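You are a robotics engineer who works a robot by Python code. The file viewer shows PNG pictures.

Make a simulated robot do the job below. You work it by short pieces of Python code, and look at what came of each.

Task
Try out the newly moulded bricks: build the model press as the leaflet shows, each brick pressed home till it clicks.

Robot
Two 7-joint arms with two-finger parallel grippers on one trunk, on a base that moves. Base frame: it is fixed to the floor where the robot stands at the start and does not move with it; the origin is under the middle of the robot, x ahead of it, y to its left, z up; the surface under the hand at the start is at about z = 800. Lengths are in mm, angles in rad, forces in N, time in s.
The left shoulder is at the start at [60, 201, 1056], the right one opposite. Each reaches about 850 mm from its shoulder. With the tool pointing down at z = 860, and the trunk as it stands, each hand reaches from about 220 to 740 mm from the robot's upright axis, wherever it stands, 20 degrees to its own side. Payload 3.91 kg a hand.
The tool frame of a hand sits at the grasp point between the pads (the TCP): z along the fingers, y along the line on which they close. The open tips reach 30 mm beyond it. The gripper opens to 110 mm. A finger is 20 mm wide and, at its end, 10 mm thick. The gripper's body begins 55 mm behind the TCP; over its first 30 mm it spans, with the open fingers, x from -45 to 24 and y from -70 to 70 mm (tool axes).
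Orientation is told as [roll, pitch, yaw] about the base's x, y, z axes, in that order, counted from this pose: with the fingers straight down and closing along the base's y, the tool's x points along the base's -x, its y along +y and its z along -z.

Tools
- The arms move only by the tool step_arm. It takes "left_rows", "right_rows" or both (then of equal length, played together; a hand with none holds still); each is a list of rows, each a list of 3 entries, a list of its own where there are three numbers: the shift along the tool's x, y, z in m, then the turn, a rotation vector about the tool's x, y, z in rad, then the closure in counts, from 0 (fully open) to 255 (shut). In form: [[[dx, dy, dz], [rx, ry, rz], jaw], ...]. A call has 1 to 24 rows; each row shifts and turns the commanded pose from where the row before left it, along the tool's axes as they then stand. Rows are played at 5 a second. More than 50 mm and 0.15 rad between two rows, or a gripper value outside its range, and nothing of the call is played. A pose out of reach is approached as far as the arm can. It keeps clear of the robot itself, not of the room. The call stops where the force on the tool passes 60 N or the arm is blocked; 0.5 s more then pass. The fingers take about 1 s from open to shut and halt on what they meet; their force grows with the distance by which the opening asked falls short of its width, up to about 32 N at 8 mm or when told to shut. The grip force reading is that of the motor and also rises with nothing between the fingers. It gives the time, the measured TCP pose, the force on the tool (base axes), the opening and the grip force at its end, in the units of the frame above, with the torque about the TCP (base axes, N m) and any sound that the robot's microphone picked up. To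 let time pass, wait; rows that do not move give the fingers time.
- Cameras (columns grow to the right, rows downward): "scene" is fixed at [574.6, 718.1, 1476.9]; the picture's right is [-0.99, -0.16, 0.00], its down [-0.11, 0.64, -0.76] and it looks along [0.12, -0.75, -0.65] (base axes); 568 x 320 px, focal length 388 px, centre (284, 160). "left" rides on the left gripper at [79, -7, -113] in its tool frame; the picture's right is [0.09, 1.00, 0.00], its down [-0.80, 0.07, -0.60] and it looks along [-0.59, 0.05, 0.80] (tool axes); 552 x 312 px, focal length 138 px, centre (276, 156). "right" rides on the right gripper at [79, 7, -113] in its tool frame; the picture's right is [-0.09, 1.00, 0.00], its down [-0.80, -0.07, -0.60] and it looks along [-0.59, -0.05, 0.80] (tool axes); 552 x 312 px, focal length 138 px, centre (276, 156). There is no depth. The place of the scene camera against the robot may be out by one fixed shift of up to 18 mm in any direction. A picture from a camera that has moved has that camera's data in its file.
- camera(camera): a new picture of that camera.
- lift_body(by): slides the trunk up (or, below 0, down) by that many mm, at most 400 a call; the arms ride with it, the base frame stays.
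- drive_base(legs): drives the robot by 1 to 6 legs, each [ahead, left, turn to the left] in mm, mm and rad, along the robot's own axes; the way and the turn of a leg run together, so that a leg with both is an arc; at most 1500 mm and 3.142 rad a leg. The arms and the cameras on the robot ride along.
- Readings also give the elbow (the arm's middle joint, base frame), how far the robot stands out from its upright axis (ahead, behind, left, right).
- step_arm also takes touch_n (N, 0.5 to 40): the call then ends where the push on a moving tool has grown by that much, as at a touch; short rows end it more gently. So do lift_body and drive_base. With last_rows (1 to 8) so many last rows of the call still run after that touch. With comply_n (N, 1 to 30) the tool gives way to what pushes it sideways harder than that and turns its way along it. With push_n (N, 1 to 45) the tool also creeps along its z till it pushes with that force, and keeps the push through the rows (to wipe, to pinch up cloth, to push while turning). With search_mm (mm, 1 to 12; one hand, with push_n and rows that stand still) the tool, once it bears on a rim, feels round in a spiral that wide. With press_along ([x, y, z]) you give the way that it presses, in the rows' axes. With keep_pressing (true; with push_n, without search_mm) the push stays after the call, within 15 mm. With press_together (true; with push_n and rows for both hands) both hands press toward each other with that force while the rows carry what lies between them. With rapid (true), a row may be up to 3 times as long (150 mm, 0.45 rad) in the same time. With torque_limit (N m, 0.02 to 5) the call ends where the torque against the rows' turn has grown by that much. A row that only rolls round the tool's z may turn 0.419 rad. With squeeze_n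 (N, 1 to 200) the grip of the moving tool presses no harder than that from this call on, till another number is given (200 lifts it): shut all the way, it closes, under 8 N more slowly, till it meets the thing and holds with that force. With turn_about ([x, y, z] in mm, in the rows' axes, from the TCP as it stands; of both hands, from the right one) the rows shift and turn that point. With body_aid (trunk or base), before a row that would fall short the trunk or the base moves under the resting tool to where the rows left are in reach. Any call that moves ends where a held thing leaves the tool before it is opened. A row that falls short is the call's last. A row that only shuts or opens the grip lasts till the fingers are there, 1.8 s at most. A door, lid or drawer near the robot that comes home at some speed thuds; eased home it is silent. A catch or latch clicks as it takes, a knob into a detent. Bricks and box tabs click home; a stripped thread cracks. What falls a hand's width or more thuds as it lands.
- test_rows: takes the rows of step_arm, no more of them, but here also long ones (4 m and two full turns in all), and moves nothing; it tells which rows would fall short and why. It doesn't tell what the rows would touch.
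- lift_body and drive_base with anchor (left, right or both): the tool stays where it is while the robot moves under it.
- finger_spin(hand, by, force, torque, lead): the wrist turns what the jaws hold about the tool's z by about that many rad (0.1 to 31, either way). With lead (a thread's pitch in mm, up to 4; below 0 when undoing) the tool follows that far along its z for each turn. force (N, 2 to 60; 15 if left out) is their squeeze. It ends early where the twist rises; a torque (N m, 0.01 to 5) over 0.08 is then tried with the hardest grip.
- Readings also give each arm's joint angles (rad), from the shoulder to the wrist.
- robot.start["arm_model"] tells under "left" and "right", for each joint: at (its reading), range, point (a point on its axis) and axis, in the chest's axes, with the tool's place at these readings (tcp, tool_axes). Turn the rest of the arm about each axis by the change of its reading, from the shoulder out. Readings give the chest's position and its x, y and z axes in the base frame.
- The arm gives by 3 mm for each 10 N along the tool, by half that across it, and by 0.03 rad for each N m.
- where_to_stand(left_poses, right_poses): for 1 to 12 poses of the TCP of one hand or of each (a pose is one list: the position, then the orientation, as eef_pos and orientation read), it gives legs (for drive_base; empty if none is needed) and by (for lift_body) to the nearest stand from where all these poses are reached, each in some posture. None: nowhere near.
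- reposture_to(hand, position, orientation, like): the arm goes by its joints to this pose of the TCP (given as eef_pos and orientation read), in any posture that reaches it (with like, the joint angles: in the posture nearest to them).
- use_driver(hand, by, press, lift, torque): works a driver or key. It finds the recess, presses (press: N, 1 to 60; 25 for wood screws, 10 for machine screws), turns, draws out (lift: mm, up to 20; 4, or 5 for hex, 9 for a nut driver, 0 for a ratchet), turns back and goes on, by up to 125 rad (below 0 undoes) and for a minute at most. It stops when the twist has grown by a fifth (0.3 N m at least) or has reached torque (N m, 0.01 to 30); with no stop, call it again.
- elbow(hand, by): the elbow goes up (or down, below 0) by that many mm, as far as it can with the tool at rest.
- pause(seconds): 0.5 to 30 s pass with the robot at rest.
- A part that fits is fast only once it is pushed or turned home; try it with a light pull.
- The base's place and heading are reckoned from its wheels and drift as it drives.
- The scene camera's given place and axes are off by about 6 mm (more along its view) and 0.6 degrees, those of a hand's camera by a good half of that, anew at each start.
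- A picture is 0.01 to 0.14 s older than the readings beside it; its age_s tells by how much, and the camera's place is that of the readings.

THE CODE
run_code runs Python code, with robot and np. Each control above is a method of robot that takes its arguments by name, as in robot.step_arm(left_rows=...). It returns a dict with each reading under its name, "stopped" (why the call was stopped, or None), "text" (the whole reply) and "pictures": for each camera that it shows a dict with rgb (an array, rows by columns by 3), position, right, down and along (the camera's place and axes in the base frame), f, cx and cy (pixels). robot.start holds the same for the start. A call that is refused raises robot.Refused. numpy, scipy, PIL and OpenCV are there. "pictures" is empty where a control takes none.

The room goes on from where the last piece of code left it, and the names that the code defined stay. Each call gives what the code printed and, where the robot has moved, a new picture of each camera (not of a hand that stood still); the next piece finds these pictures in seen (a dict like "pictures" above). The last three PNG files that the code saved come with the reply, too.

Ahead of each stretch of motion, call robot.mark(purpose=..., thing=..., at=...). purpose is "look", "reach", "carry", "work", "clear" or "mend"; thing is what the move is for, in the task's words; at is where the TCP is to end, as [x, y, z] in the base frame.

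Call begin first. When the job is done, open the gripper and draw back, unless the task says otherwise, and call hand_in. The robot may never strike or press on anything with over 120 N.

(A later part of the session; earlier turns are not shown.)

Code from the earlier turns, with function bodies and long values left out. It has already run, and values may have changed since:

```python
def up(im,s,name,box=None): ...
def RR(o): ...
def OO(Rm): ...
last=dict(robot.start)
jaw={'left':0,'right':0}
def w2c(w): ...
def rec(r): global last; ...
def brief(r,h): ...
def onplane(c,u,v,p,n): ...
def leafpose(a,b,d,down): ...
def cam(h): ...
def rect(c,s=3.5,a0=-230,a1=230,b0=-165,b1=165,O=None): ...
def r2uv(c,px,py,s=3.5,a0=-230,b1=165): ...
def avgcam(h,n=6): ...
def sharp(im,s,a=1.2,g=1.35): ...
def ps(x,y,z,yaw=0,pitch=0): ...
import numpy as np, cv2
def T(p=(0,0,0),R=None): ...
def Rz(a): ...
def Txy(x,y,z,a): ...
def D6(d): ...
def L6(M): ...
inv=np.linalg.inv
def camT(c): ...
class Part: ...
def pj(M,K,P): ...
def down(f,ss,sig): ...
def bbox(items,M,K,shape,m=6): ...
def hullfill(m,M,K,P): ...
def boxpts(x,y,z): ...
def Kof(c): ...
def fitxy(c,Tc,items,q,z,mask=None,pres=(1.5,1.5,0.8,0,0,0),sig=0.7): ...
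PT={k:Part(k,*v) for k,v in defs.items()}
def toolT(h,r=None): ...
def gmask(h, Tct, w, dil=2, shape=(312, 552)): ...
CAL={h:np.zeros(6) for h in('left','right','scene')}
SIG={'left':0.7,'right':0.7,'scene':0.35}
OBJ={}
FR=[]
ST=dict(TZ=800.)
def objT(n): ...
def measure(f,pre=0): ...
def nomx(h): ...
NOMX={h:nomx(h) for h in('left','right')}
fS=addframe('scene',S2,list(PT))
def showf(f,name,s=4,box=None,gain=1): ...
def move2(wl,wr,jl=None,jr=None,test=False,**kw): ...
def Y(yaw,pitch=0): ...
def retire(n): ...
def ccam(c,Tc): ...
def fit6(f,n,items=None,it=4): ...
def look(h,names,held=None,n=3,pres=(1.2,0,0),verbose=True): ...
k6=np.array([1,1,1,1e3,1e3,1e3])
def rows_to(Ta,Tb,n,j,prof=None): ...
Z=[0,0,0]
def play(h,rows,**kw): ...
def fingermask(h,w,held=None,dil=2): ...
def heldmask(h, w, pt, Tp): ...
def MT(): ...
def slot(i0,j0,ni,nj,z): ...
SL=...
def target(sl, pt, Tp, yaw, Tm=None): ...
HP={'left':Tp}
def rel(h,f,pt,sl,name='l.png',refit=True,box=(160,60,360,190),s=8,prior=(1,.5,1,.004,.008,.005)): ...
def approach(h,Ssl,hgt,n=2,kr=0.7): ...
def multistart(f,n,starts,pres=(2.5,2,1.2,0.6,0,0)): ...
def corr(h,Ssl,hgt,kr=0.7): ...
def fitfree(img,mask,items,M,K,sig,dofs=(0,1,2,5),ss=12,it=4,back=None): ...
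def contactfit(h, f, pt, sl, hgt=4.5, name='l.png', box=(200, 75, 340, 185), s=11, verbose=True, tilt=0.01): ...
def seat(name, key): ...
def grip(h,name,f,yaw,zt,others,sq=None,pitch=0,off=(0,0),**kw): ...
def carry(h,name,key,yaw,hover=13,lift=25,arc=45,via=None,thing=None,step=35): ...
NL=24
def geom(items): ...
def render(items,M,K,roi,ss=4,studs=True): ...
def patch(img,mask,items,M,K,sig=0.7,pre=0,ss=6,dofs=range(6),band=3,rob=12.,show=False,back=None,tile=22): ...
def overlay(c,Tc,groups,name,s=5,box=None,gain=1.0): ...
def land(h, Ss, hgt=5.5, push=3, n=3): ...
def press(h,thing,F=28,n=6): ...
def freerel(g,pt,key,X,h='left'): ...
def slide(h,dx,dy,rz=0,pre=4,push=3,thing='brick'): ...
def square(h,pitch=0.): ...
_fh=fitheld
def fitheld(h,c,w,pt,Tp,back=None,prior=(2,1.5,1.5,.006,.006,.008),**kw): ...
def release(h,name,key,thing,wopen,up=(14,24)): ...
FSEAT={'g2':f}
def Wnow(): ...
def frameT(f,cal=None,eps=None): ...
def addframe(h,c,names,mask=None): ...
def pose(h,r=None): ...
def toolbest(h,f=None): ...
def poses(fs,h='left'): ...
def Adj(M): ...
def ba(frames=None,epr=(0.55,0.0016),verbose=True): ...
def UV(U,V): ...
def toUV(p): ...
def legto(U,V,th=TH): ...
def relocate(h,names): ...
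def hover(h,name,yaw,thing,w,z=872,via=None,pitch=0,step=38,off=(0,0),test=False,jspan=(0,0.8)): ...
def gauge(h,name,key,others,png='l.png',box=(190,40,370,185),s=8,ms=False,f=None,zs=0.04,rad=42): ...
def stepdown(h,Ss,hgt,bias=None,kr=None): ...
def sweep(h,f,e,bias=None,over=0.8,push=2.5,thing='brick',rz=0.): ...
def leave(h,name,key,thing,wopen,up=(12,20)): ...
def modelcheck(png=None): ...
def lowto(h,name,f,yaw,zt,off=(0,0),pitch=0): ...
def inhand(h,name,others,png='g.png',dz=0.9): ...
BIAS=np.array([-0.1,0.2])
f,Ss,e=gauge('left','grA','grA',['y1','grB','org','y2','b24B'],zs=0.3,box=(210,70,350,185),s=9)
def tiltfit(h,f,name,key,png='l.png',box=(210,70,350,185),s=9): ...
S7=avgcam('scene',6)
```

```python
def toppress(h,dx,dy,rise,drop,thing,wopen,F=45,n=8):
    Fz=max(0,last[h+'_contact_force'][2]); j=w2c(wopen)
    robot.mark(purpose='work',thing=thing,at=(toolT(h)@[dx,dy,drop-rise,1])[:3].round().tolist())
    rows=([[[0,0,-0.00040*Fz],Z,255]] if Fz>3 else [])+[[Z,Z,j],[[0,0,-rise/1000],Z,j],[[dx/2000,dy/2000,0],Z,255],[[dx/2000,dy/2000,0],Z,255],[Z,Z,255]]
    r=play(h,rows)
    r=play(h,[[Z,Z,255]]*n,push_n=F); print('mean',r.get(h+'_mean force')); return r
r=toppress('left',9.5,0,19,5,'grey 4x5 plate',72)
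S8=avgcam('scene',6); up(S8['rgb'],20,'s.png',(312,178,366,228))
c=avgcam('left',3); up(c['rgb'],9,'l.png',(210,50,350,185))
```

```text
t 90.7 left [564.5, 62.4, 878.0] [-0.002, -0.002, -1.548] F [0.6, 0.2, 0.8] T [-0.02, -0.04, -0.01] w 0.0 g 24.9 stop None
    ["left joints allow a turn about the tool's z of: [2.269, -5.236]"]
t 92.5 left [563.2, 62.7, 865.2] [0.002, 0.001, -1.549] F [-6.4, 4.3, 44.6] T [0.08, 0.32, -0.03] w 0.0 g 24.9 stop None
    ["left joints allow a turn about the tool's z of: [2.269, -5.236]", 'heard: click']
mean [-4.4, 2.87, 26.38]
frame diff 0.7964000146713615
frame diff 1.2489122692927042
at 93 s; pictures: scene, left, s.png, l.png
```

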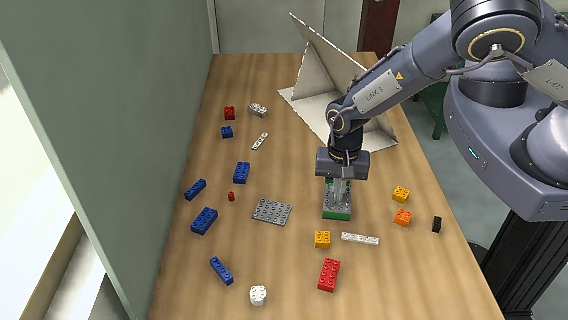

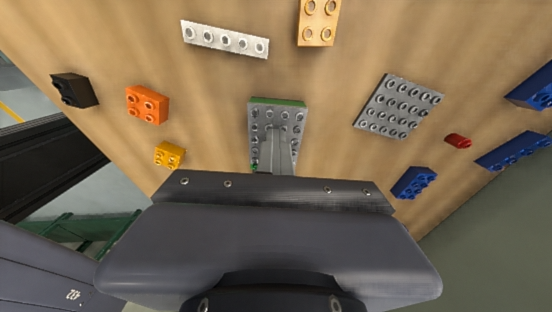

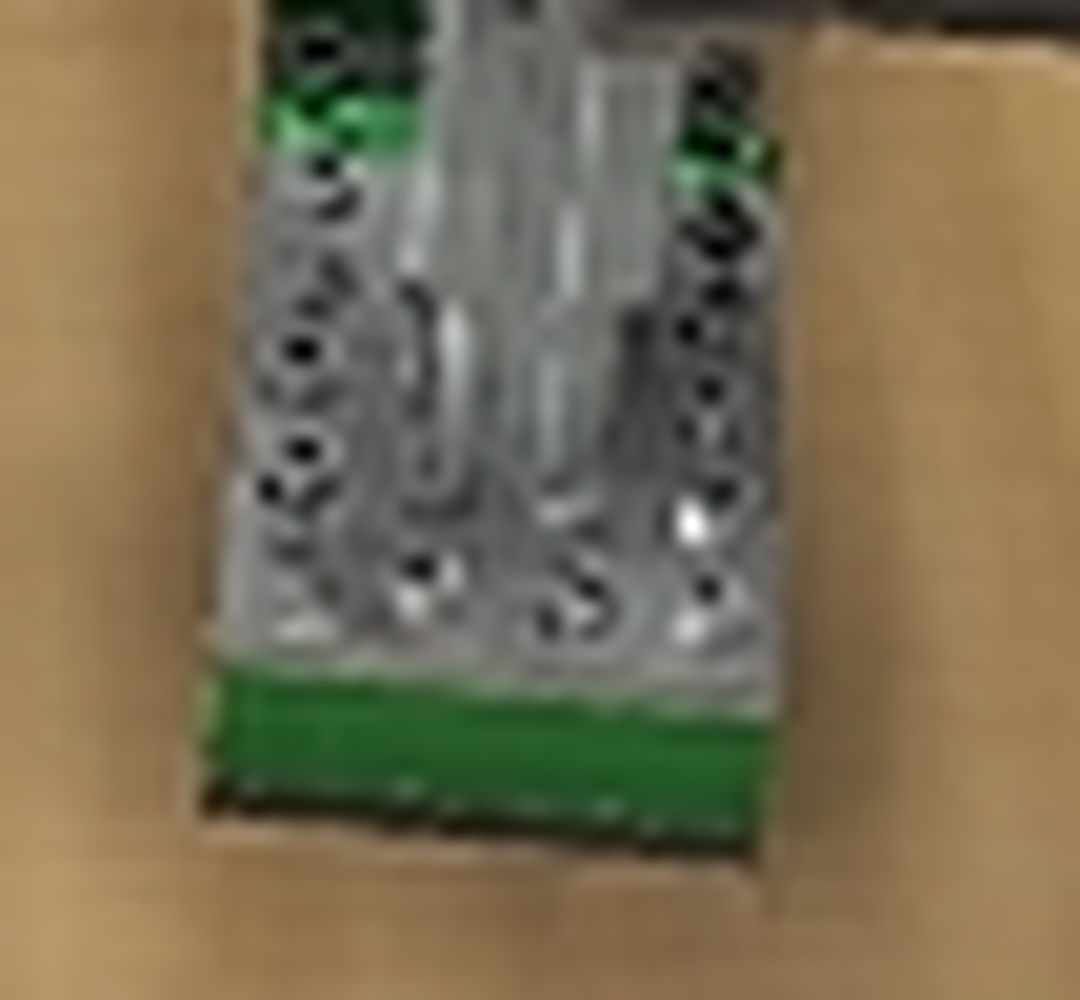

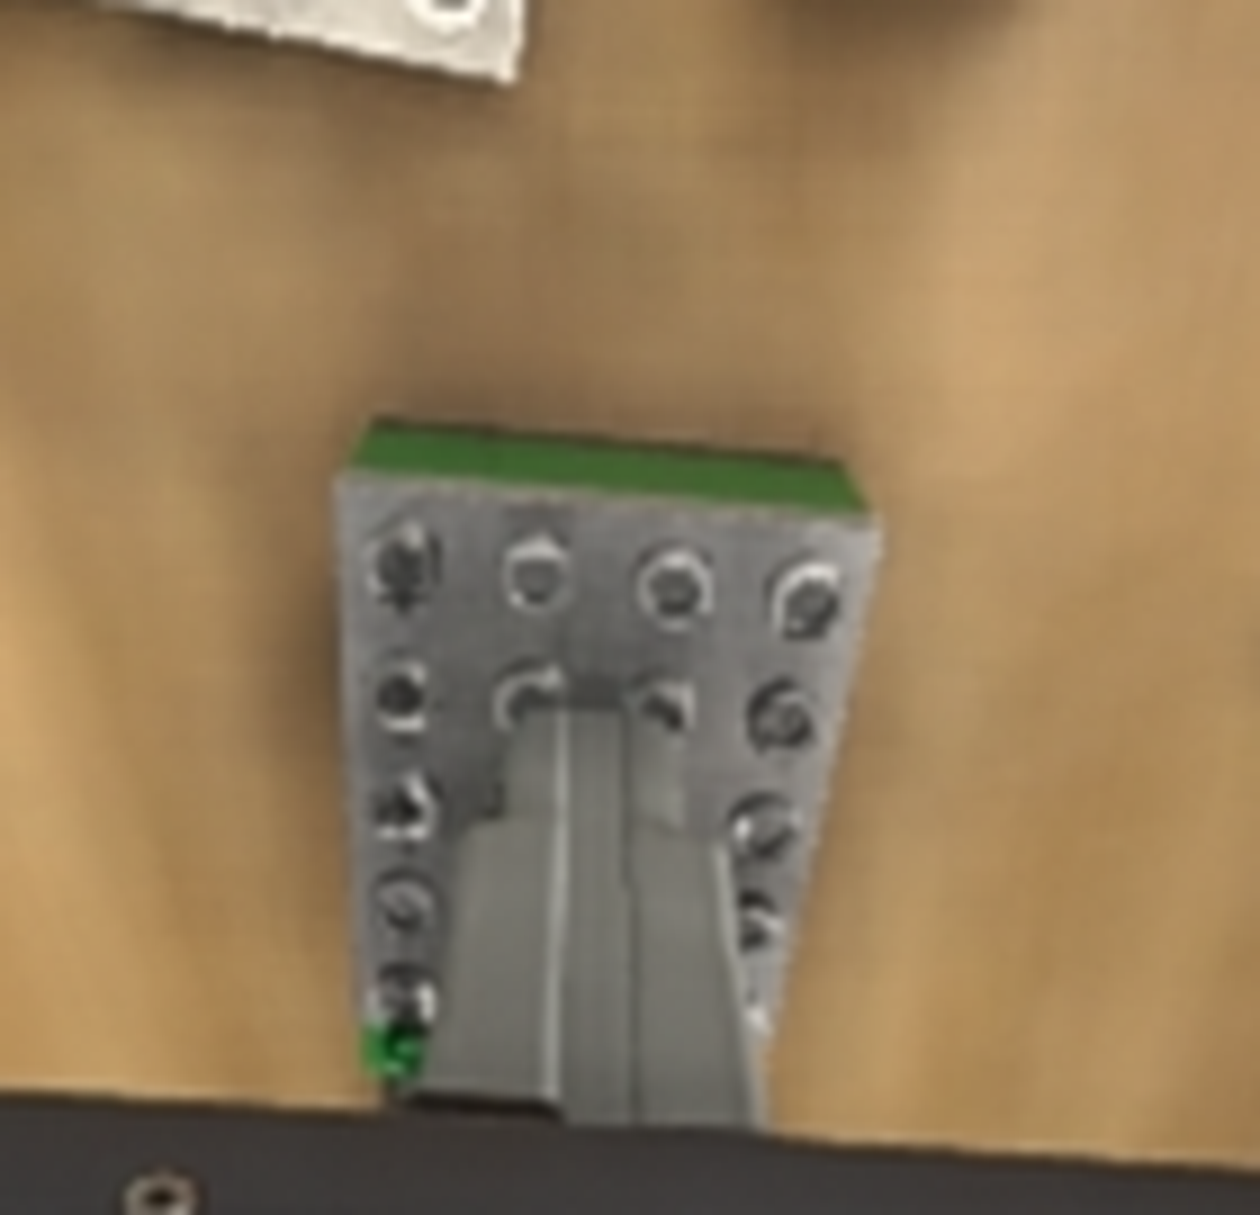

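```python
seat('grA','grA')
q=OBJ['grB']['q']; p0,Ra=pose('left')
robot.mark(purpose='clear',thing='grey 4x5 plate',at=(p0+[0,0,12]).round().tolist())
r=play('left',[[[0,0,-0.020],Z,255],[[0,0,-0.012],Z,255]])
r=hover('left','grB',q[2]-np.pi,'grey 4x5 plate',80,z=858,off=(-5,0),via=[(np.array([640,85,888.]),Y(-0.85))])
OBJ['base']['q']=modelcheck('s.png')
f=look('left',['base','grB','red','y2','g3'][:4]+['rr','b24B','b14B'],pres=(1,0,0))
print(OBJ['grB']['q'].round(3).tolist(),OBJ['base']['q'].round(3).tolist())
showf(f,'l.png',3,(40,0,520,200))
```

```text
t 93.5 left [564.0, 60.8, 881.3] [0.0, -0.003, -1.549] F [-0.2, 0.0, 0.6] T [0.03, -0.02, -0.01] w 0.0 g 25.1 stop None
    ["left joints allow a turn about the tool's z of: [2.269, -5.236]"]
t 96.7 left [716.5, 96.7, 858.0] [0.002, 0.002, -0.165] F [-0.8, 0.2, -0.3] T [-0.04, 0.01, -0.01] w 79.8 g 0.0 stop None
    ["left joints allow a turn about the tool's z of: [3.142, -3.316]"]
model in scene picture [564.404, 20.094, 1.604] moved [0.416, -0.07, -0.001] cost 0.48
cal [ 0.9  2.   1.6  0.7 -0.9  0.4] [ 2.6 -1.7 -0.7 -3.1  3.  -5.9] TZ 799.70 drift [-0.4  1.8 -0.2  0.4 -0.1  7.1] chi2 3.3 33.6
eps [-0.1  0.7  0.3 -0.8  0.5 -0.9] {'base': 0.24, 'grB': 0.34, 'b14B': 0.38}
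[711.491, 102.921, 2.985] [565.981, 21.608, 1.584]
at 97 s; pictures: scene, left, s.png, l.png
```

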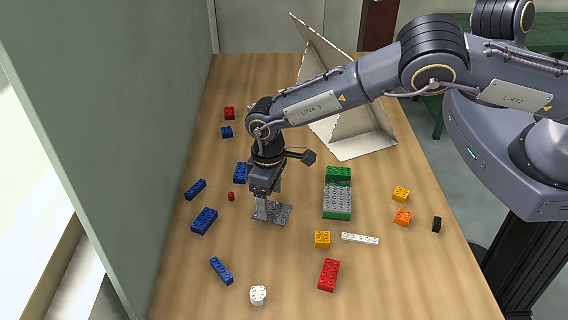

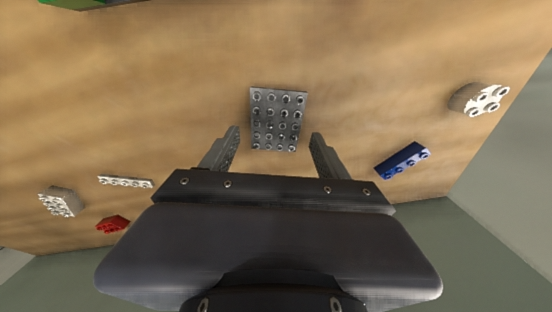

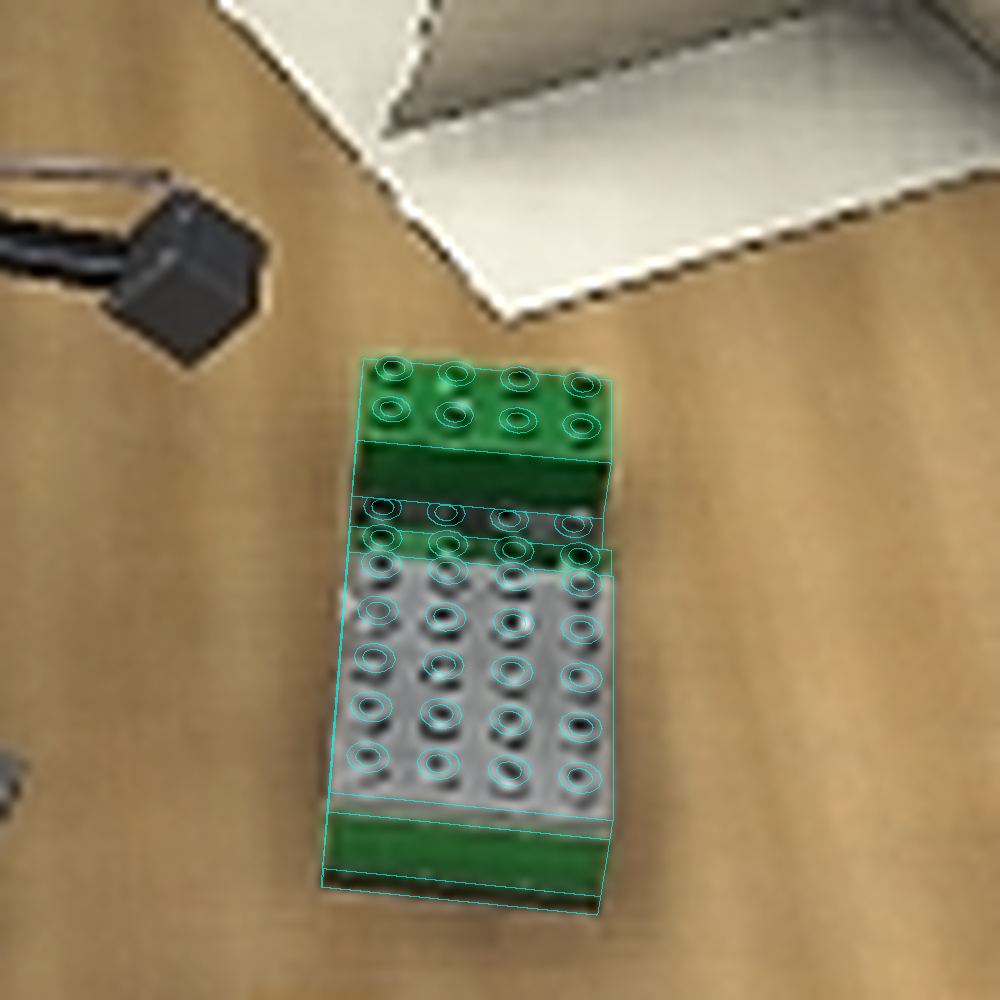

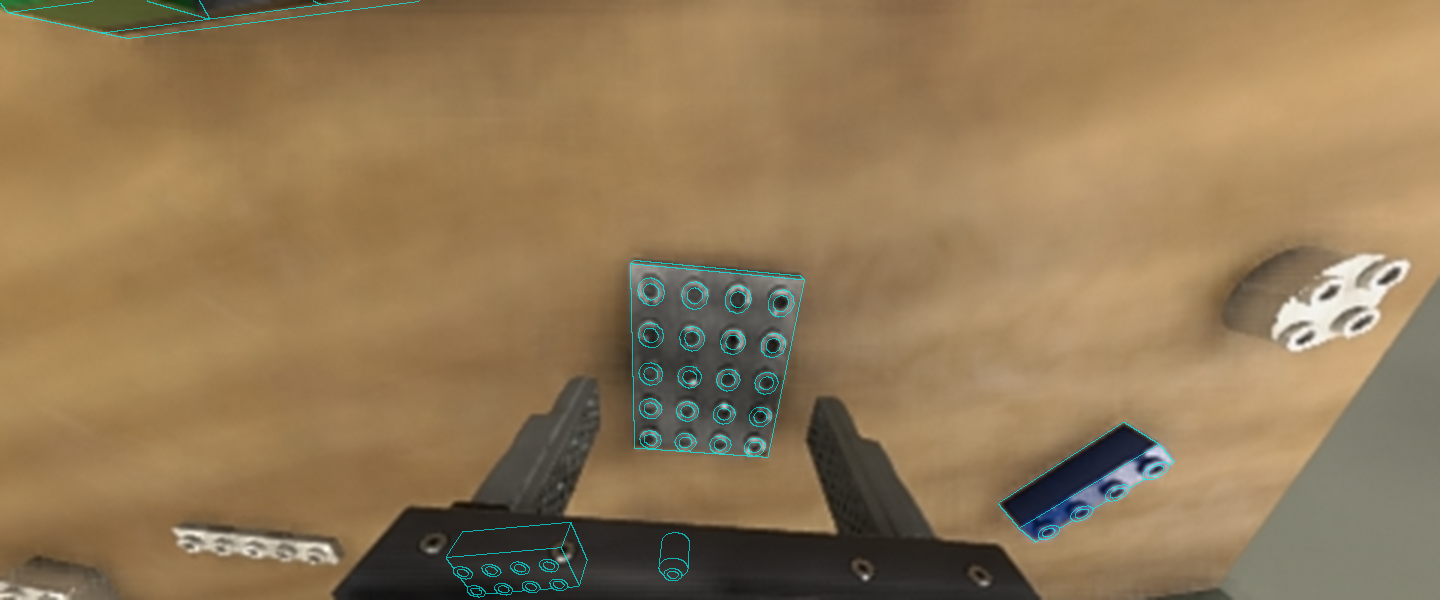

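```python
f['obs'].pop('base')
def scenemodel(png=None):
    c=avgcam0('scene',3); q0=OBJ['base']['q'].copy()
    q,sd,cs=fitxy(c,frameT(fS),OBJ['base']['items'],q0,ST['TZ'],pres=(2,1.5,1,0,0),sig=0.35); OBJ['base']['q']=q
    g=addframe('scene',c,['base']); measure(g); ba(verbose=False)
    print('model in scene picture',OBJ['base']['q'].round(3).tolist(),'moved',(OBJ['base']['q']-q0).round(3).tolist(),'cost %.2f'%cs)
    if png: showf(g,png,10,(290,130,390,230))
def avgcam0(h,n):
    cs=[robot.camera(camera=h)['pictures'][h] for i in range(n)]
    c=dict(cs[-1]); c['rgb']=np.clip(np.mean([x['rgb'].astype(float) for x in cs],0)+0.5,0,255).astype(np.uint8); return c
scenemodel()
def thin(h,name,f,yaw,others,off=(0,0),tip=1.0,pitch=0):
    lowto(h,name,f,yaw,34,off=off,pitch=pitch)
    g=look(h,[name]+others,pres=(0.6,0),verbose=False); Tt=toolbest(h,g); q=OBJ[name]['q']
    d=Tt[:3,:3].T@(np.array([q[0],q[1],ST['TZ']+30+tip])+Y(yaw)@[off[0],off[1],0]-Tt[:3,3]); print('rest',d)
    play(h,[[(d/1000).tolist(),Z,jaw[h]],[Z,Z,255]])
    return inhand(h,name,others,dz=0.7)
q=OBJ['grB']['q']
f=thin('left','grB',f,q[2]-np.pi,['b14B','wr','w15A'],off=(-5,0),tip=1.2)
```

```text
model in scene picture [564.484, 19.841, 1.603] moved [-1.497, -1.766, 0.02] cost 0.48
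t 97.5 left [718.3, 97.1, 834.0] [-0.006, 0.001, -0.166] F [0.6, 1.3, -0.9] T [-0.04, -0.03, -0.02] w 79.8 g 0.0 stop None
    ["left joints allow a turn about the tool's z of: [3.142, -3.316]"]
rest [ 1.2 -1.1  3.1]
t 98.8 left [718.1, 96.8, 831.1] [-0.001, -0.001, -0.166] F [0.5, 0.0, 0.3] T [0.0, -0.03, 0.0] w 62.5 g 31.7 stop None
    ["left joints allow a turn about the tool's z of: [3.142, -3.316]"]
held grB in tool [5.88, 0.24, 30.01] turn 0.001 cost 0.26 tool z 830.4 | free fit [5.85, 0.23, 30.1] sd z 0.10
at 99 s; pictures: scene, left, g.png
```

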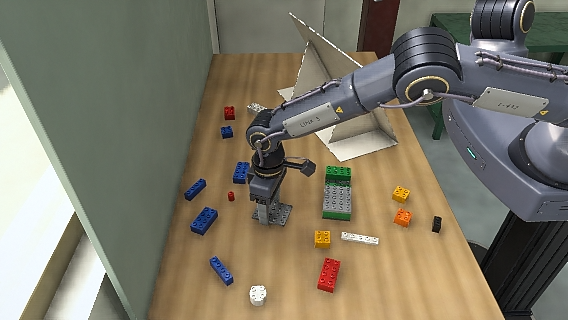

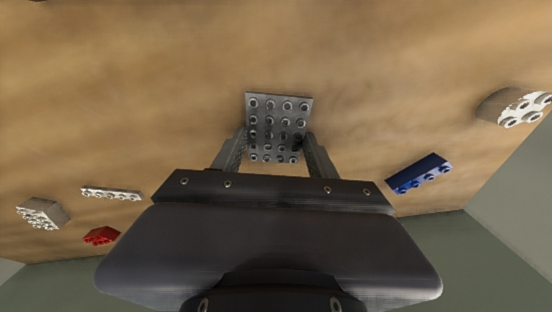

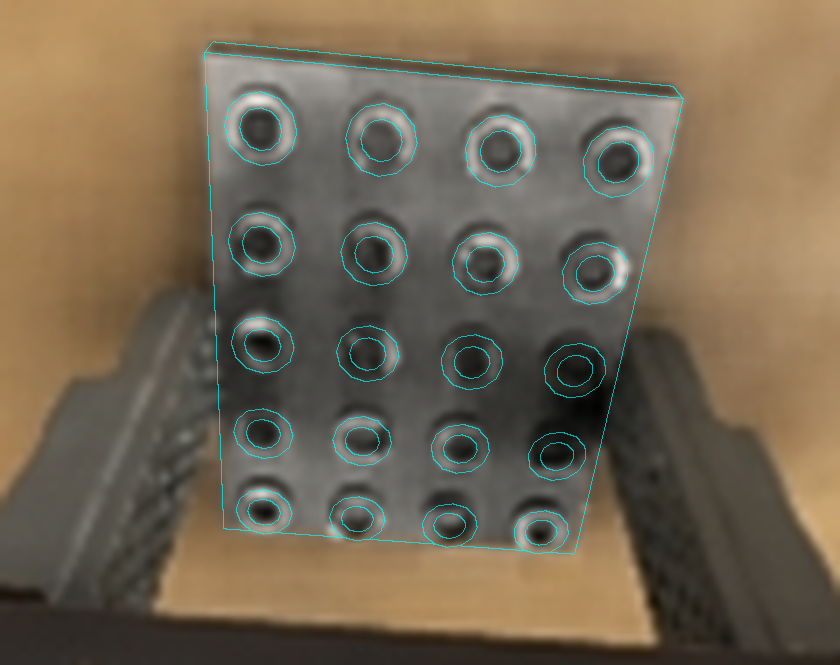

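```python
r=carry('left','grB','grB',-1.55,thing='grey 4x5 plate',hover=19,lift=28,arc=58)
f,Ss,e=gauge('left','grB','grB',['y1','org','rr','b24B'],box=(200,0,360,185),s=8)
def partcheck(h,f,idx,dofs=(0,1,2,3,4),mask=None):
    # one part of the model against the rest, in this picture
    items=f['items']['base']; pt,Tp=items[idx]; Mm=f['Mm'] if 'Mm' in f else inv(frameT(f))@MT(); K=Kof(f['c'])
    lab=render(items,Mm,K,(0,0,552,312),1).astype(int); own=(lab>0)&((lab-1)//NL==idx)
    oth=cv2.dilate(((lab>0)&~own).astype(np.uint8),np.ones((3,3),np.uint8))>0
    M,cs=fitfree(f['c']['rgb'],f['mask']&~oth,[(pt,np.eye(4))],Mm@Tp,K,SIG[h],dofs=dofs,ss=8)
    print(pt.name,'against its slot',L6(inv(Mm@Tp)@M)*k6,'pixels',(own&f['mask']).sum())
partcheck('left',f,4,dofs=(0,1,2,4))
```

```text
target [565.9 -26.  855.3] [   -4.3    -1.8 -1537.3]
t 102.2 left [566.0, -33.0, 874.9] [-0.002, 0.001, -1.543] F [0.9, 0.0, -0.8] T [-0.02, 0.01, 0.01] w 62.5 g 31.8 stop None
    ["left joints allow a turn about the tool's z of: [2.443, -5.061]"]
model refit [-0.   0.   0.4 -1.  -0.   1.4] local [-0.03, 0.02] 0.25 | held change [ 0.2 -0.1  0.   0.1] 0.3
  OFF SLOT: tool x -3.49  tool y -0.20  height 17.81 | tilt -2.7 -2.2  turn -1.1 mrad
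grA against its slot [-0.  -0.   0.1 -0.   1.7  0. ] pixels 6551
at 102 s; pictures: scene, left, l.png
```

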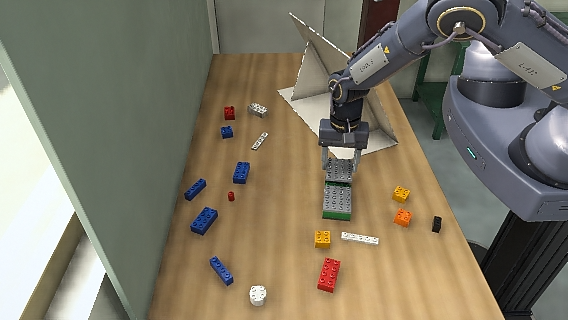

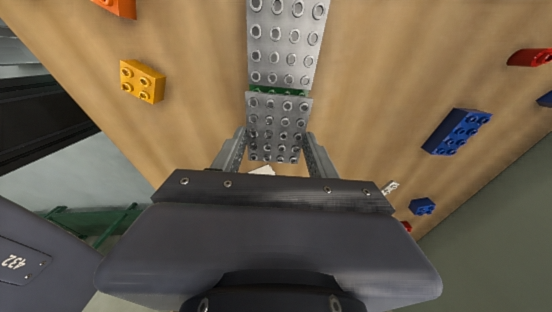

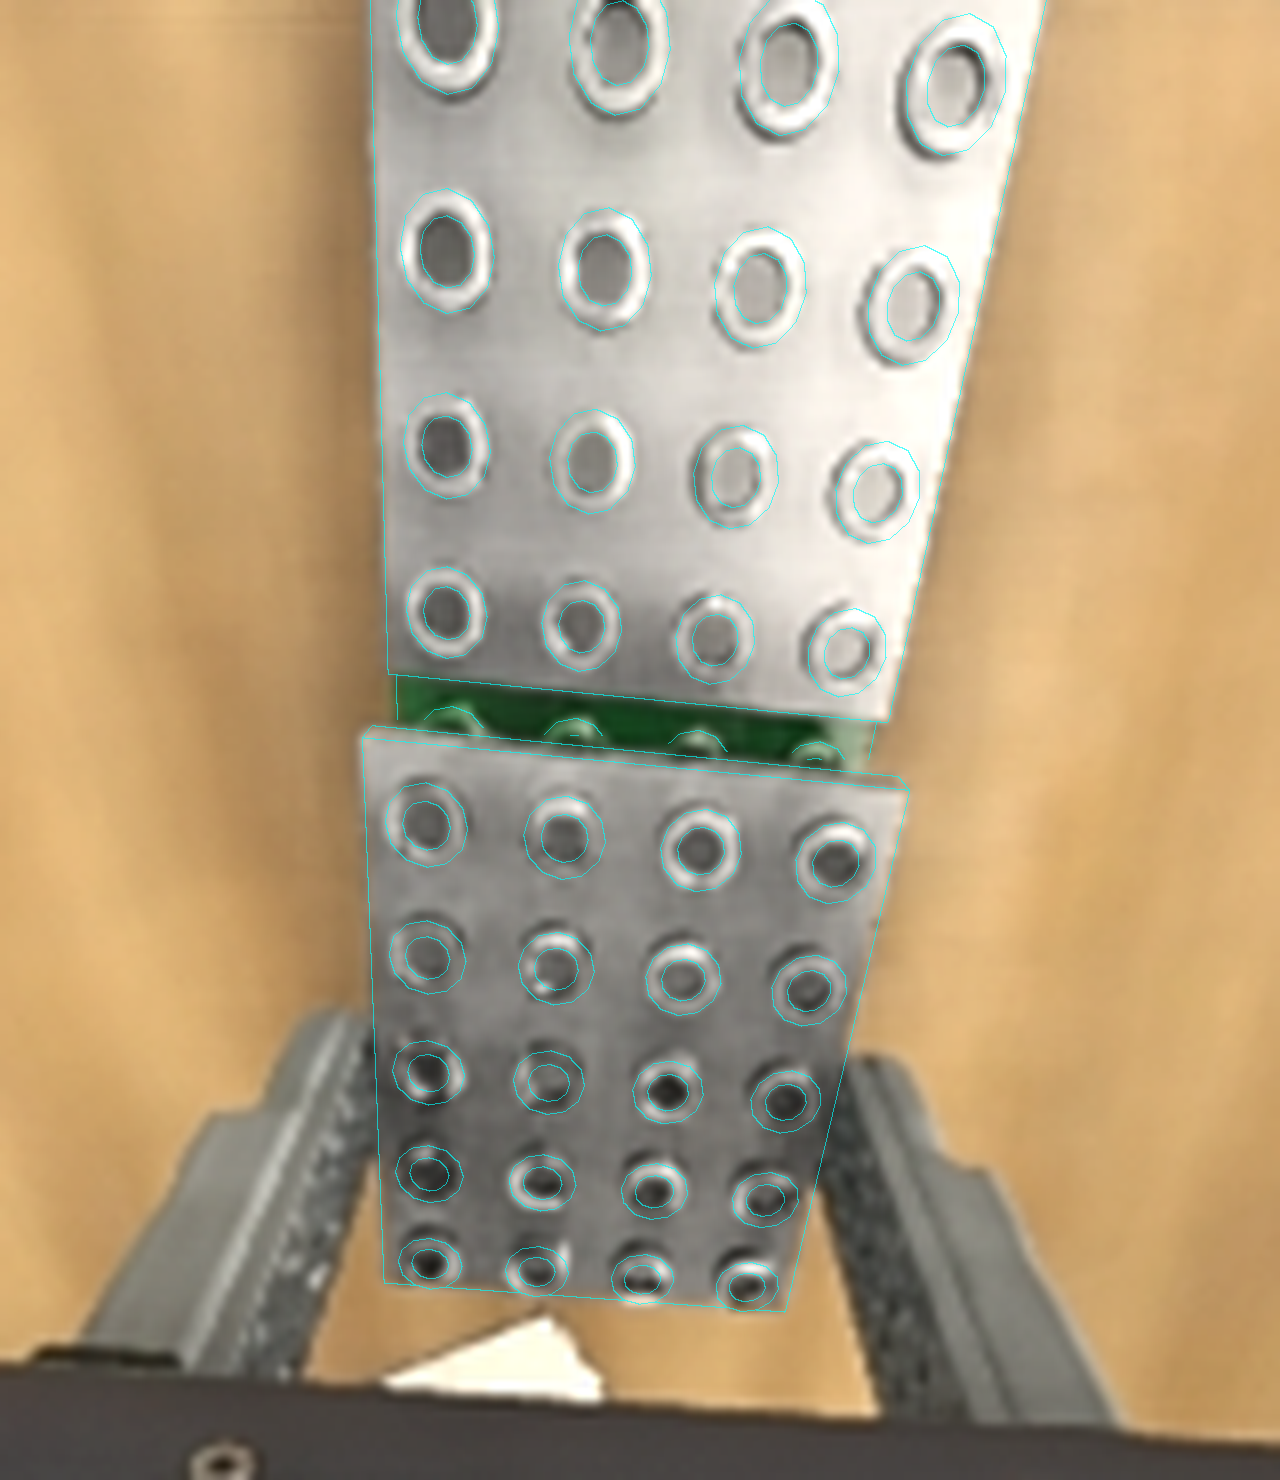

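```python
r=stepdown('left',Ss,7.5,bias=(-1.2,0.2))
f,Ss,e=gauge('left','grB','grB',['y1','rr','b24B'],png=None)
```

```text
t 102.8 left [566.8, -31.3, 863.7] [0.0, 0.0, -1.541] F [0.8, -0.1, 0.1] T [0.01, 0.0, 0.01] w 62.5 g 32.1 stop None
    ["left joints allow a turn about the tool's z of: [2.443, -5.061]"]
model refit [ 0.1  0.   0.5 -1.   0.6  0.6] local [0.04, -0.0] 0.26 | held change [-0.   0.   0.   0.2] 0.29
  OFF SLOT: tool x -1.51  tool y 0.68  height 7.25 | tilt -3.0 -0.3  turn 3.1 mrad
at 103 s; pictures: scene, left
```

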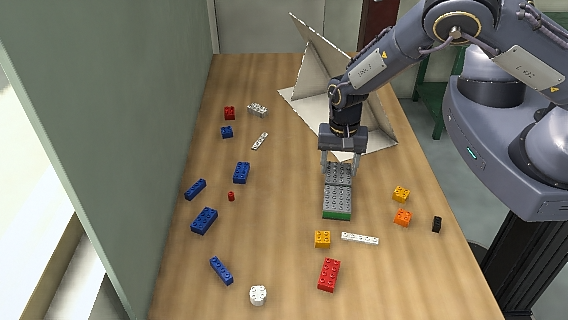

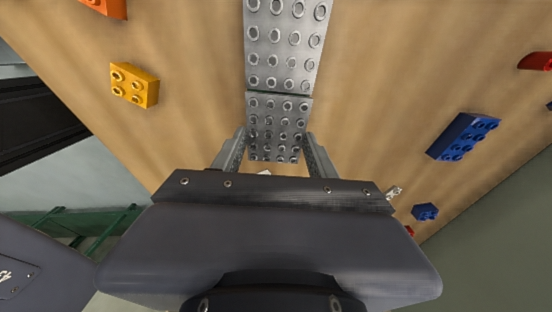

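```python
def sweep(h,f,e,bias=None,over=0.7,push=2.5,thing='brick',rz=0.,fr=(0.6,0.6)):
    b=BIAS if bias is None else np.array(bias); d=b-f['et']; n=np.linalg.norm(d); u=d/max(n,1e-6)
    first=d*np.array(fr); rest=d-first+u*(over if n>0.7 else 0)
    robot.mark(purpose='carry',thing=thing,at=(toolT(h)[:3,3]-[0,0,e[2]]).round().tolist())
    k=int(np.clip(np.ceil((e[2]-4.0)/1.0),1,5))
    rows=[[[first[0]/1000,first[1]/1000,0],[0,0,rz],255]]+[[Z,Z,255]]*k+[[[rest[0]/2000,rest[1]/2000,0],Z,255]]*2+[[Z,Z,255]]
    return play(h,rows,push_n=push)
r=sweep('left',f,e,thing='grey 4x5 plate',fr=(0.3,0.7))
f,Ss,e=gauge('left','grB','grB',['y1','rr','b24B'],png=None)
```

```text
t 104.6 left [565.1, -28.9, 858.9] [0.0, -0.001, -1.541] F [0.9, -0.8, 1.6] T [0.01, -0.01, 0.02] w 62.5 g 31.7 stop None
    ["left joints allow a turn about the tool's z of: [2.443, -5.061]"]
model refit [ 0.5  0.1  0.4 -1.5 -0.2  3.1] local [-0.02, 0.04] 0.26 | held change [-0.  0. -0. -1.] 0.3
  OFF SLOT: tool x -0.15  tool y 0.01  height 3.48 | tilt -2.1 0.5  turn -0.6 mrad
at 105 s; pictures: scene, left
```

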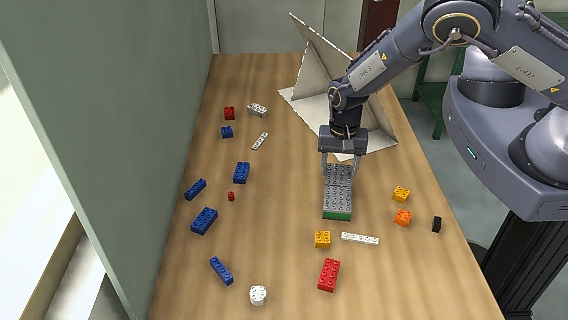

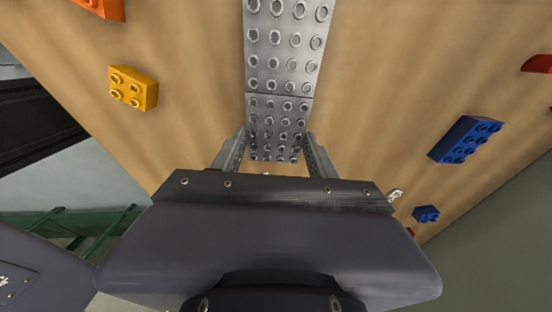

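```python
r=press('left','grey 4x5 plate',42,7)
f,Ss,e=gauge('left','grB','grB',['y1','rr','b24B'],zs=0.5,png=None)
X=tiltfit('left',f,'grB','grB')
```

```text
t 106.2 left [565.8, -30.1, 855.1] [0.001, 0.0, -1.541] F [-4.8, 2.9, 39.9] T [0.07, 0.27, 0.0] w 62.6 g 31.4 stop None
    ["left joints allow a turn about the tool's z of: [2.443, -5.061]", 'heard: click']
mean [-3.64, 1.81, 30.53]
model refit [ 0.3  0.2  0.3 -1.1  0.3  3.4] local [0.02, 0.02] 0.27 | held change [-0.  -0.   0.4  1.4] 0.32
  OFF SLOT: tool x -0.26  tool y 0.00  height -0.64 | tilt -3.0 -1.7  turn 0.4 mrad
free fit off slot [-0.4  0.  -0.7  1.8  6.9 -1.2] sd [0.1 0.  0.1 3.5 2.5 1.2] 0.32
  corner at tool [-34.  32.] gap -0.45  corner at tool [-34. -32.] gap -0.34  corner at tool [46. 32.] gap -1.00  corner at tool [ 46. -32.] gap -0.89
at 106 s; pictures: scene, left, l.png
```

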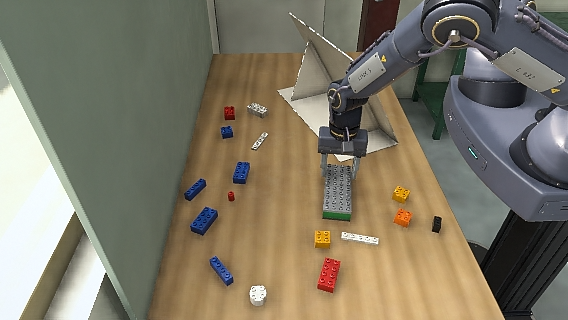

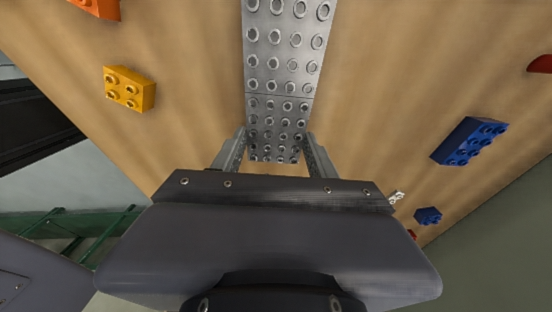

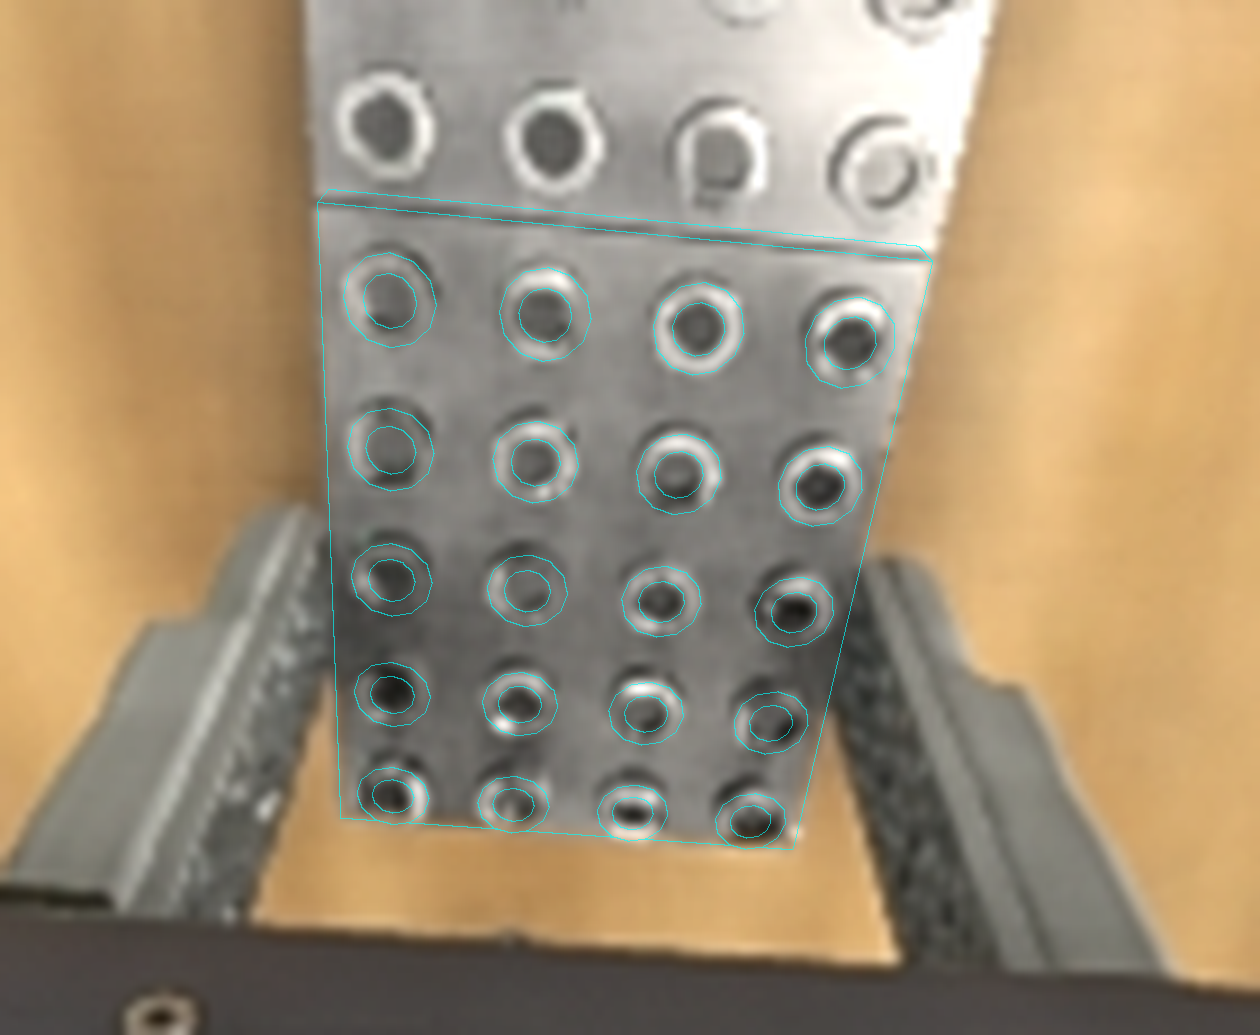

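```python
FSEAT['grB']=f
r=leave('left','grB','grB','grey 4x5 plate',74,up=(10,18))
q=OBJ['y1']['q']
r=hover('left','y1',q[2]-1.5*np.pi,'yellow 2x2 brick',54,z=870,via=[(np.array([490,-10,890.]),Y(-1.78))])
scenemodel('s.png')
f=look('left',['base','y1','org','blk','y2'],pres=(1,0,0))
showf(f,'l.png',3,(40,0,552,200))
```

```text
t 108.0 left [563.7, -28.1, 883.1] [-0.002, 0.0, -1.539] F [0.8, 0.0, -0.4] T [0.04, 0.02, 0.03] w 73.9 g 0.1 stop None
    ["left joints allow a turn about the tool's z of: [2.443, -5.061]"]
t 109.5 left [410.9, -4.8, 870.1] [0.004, -0.005, -2.007] F [0.2, -0.3, 0.0] T [0.01, 0.0, 0.0] w 53.5 g 0.0 stop None
    ["left joints allow a turn about the tool's z of: [2.443, -5.934]"]
model in scene picture [565.064, 21.71, 1.611] moved [0.901, 1.635, 0.006] cost 0.58
cal [ 0.9  1.9  1.6  0.7 -0.7 -0.1] [ 2.5 -1.7 -0.7 -3.2  3.3 -6.2] TZ 799.69 drift [-0.4  1.7 -0.3  0.2 -0.2  6.9] chi2 3.3 41.6
eps [ 0.9 -0.5  0.5  0.5 -0.2 -1.1] {'base': 0.35, 'y1': 0.23, 'org': 0.19, 'blk': 0.24}
at 109 s; pictures: scene, left, s.png, l.png
```

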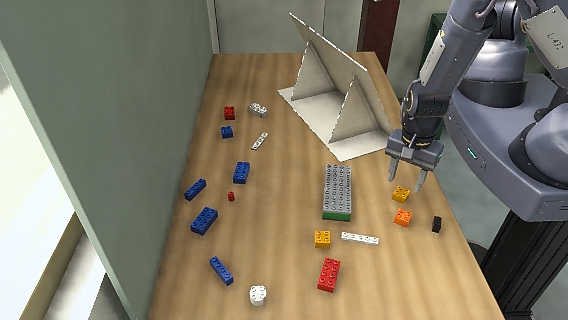

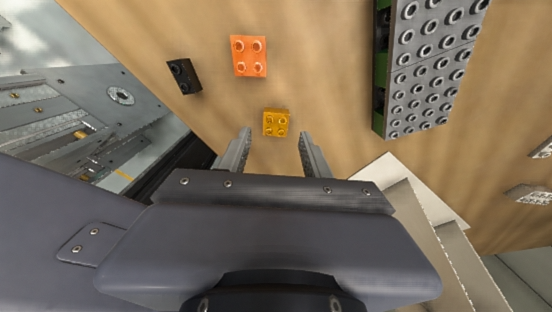

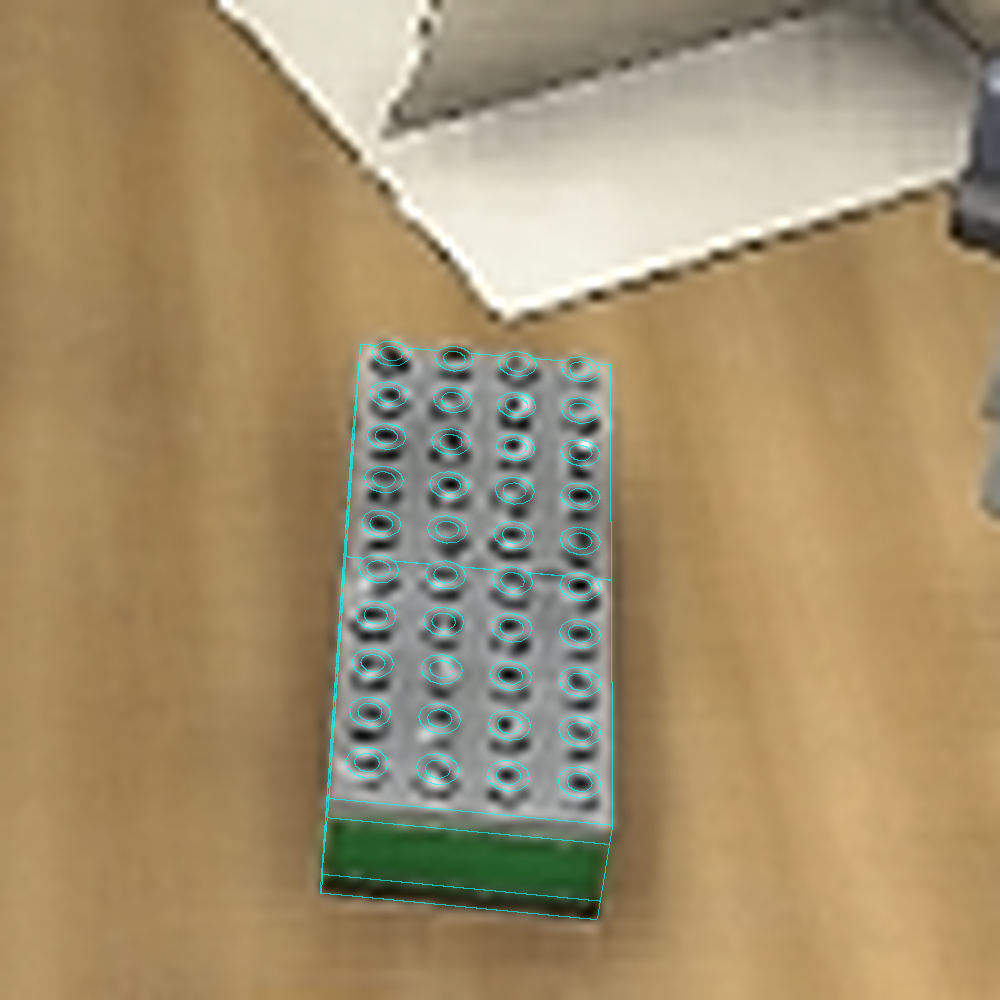

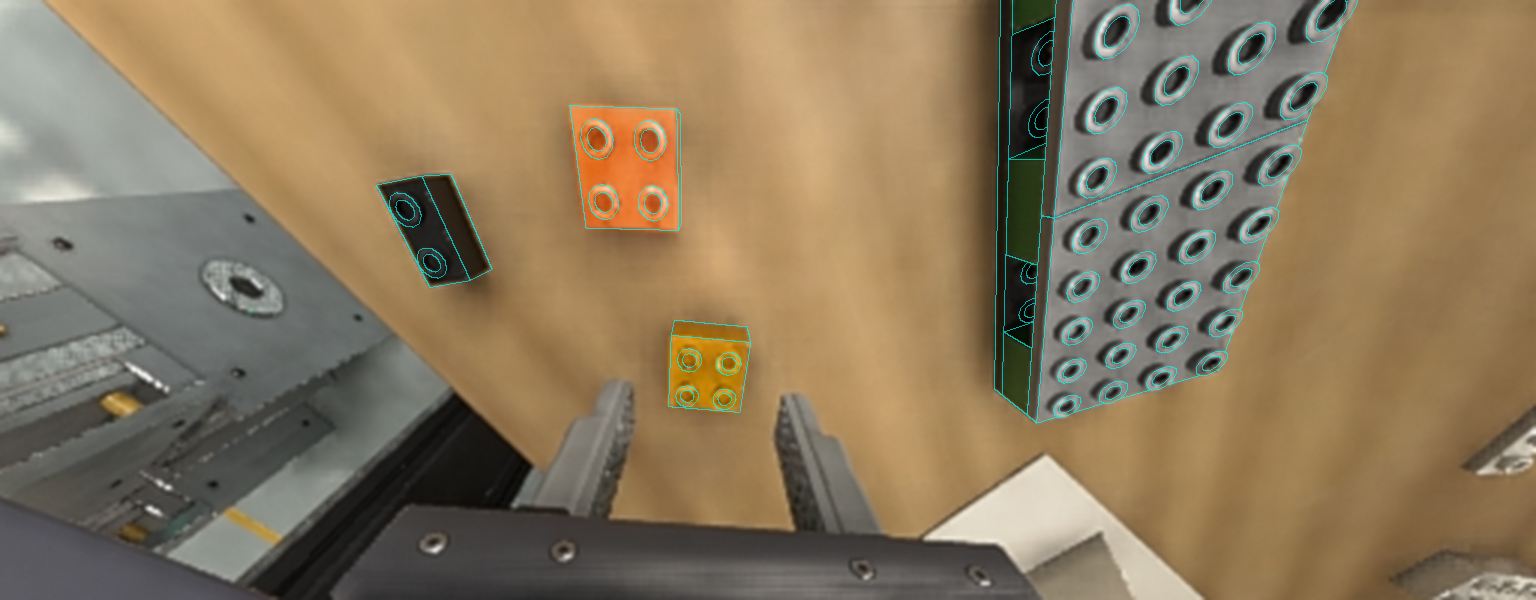

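```python
q=OBJ['y1']['q']
f=grip('left','y1',f,q[2]-1.5*np.pi,38,['base','org','blk'])
r=carry('left','y1','y1',-1.54,thing='yellow 2x2 brick',hover=14,lift=30,arc=58)
f,Ss,e=gauge('left','y1','y1',['org','blk','rr','b24B','w15B'],box=(210,60,350,185),s=9)
```

```text
t 111.4 left [413.5, -1.3, 838.3] [0.0, 0.007, -2.013] F [-0.3, 0.0, 0.3] T [0.03, 0.0, 0.01] w 30.4 g 31.8 stop None
    ["left joints allow a turn about the tool's z of: [2.618, -5.934]"]
held y1 in tool [-1.67, 0.35, 36.65] turn -1.574 cost 0.29 tool z 837.2 | free fit [-2.73, 0.45, 39.48] sd z 0.54
target [563.2  55.2 868.4] [   -0.6     6.  -1537. ]
t 113.4 left [564.0, 53.2, 879.5] [-0.003, 0.006, -1.544] F [0.5, 0.4, -0.2] T [0.01, 0.04, 0.0] w 30.4 g 31.9 stop None
    ["left joints allow a turn about the tool's z of: [2.269, -5.236]"]
model refit [ 0.2  0.   0.2 -0.2  1.4  1.6] local [0.01, -0.0] 0.26 | held change [ 0.1 -0.6 -0.   3.3] 0.36
  OFF SLOT: tool x 2.03  tool y -0.67  height 11.34 | tilt -2.1 -3.5  turn 0.1 mrad
at 113 s; pictures: scene, left, g.png, l.png
```

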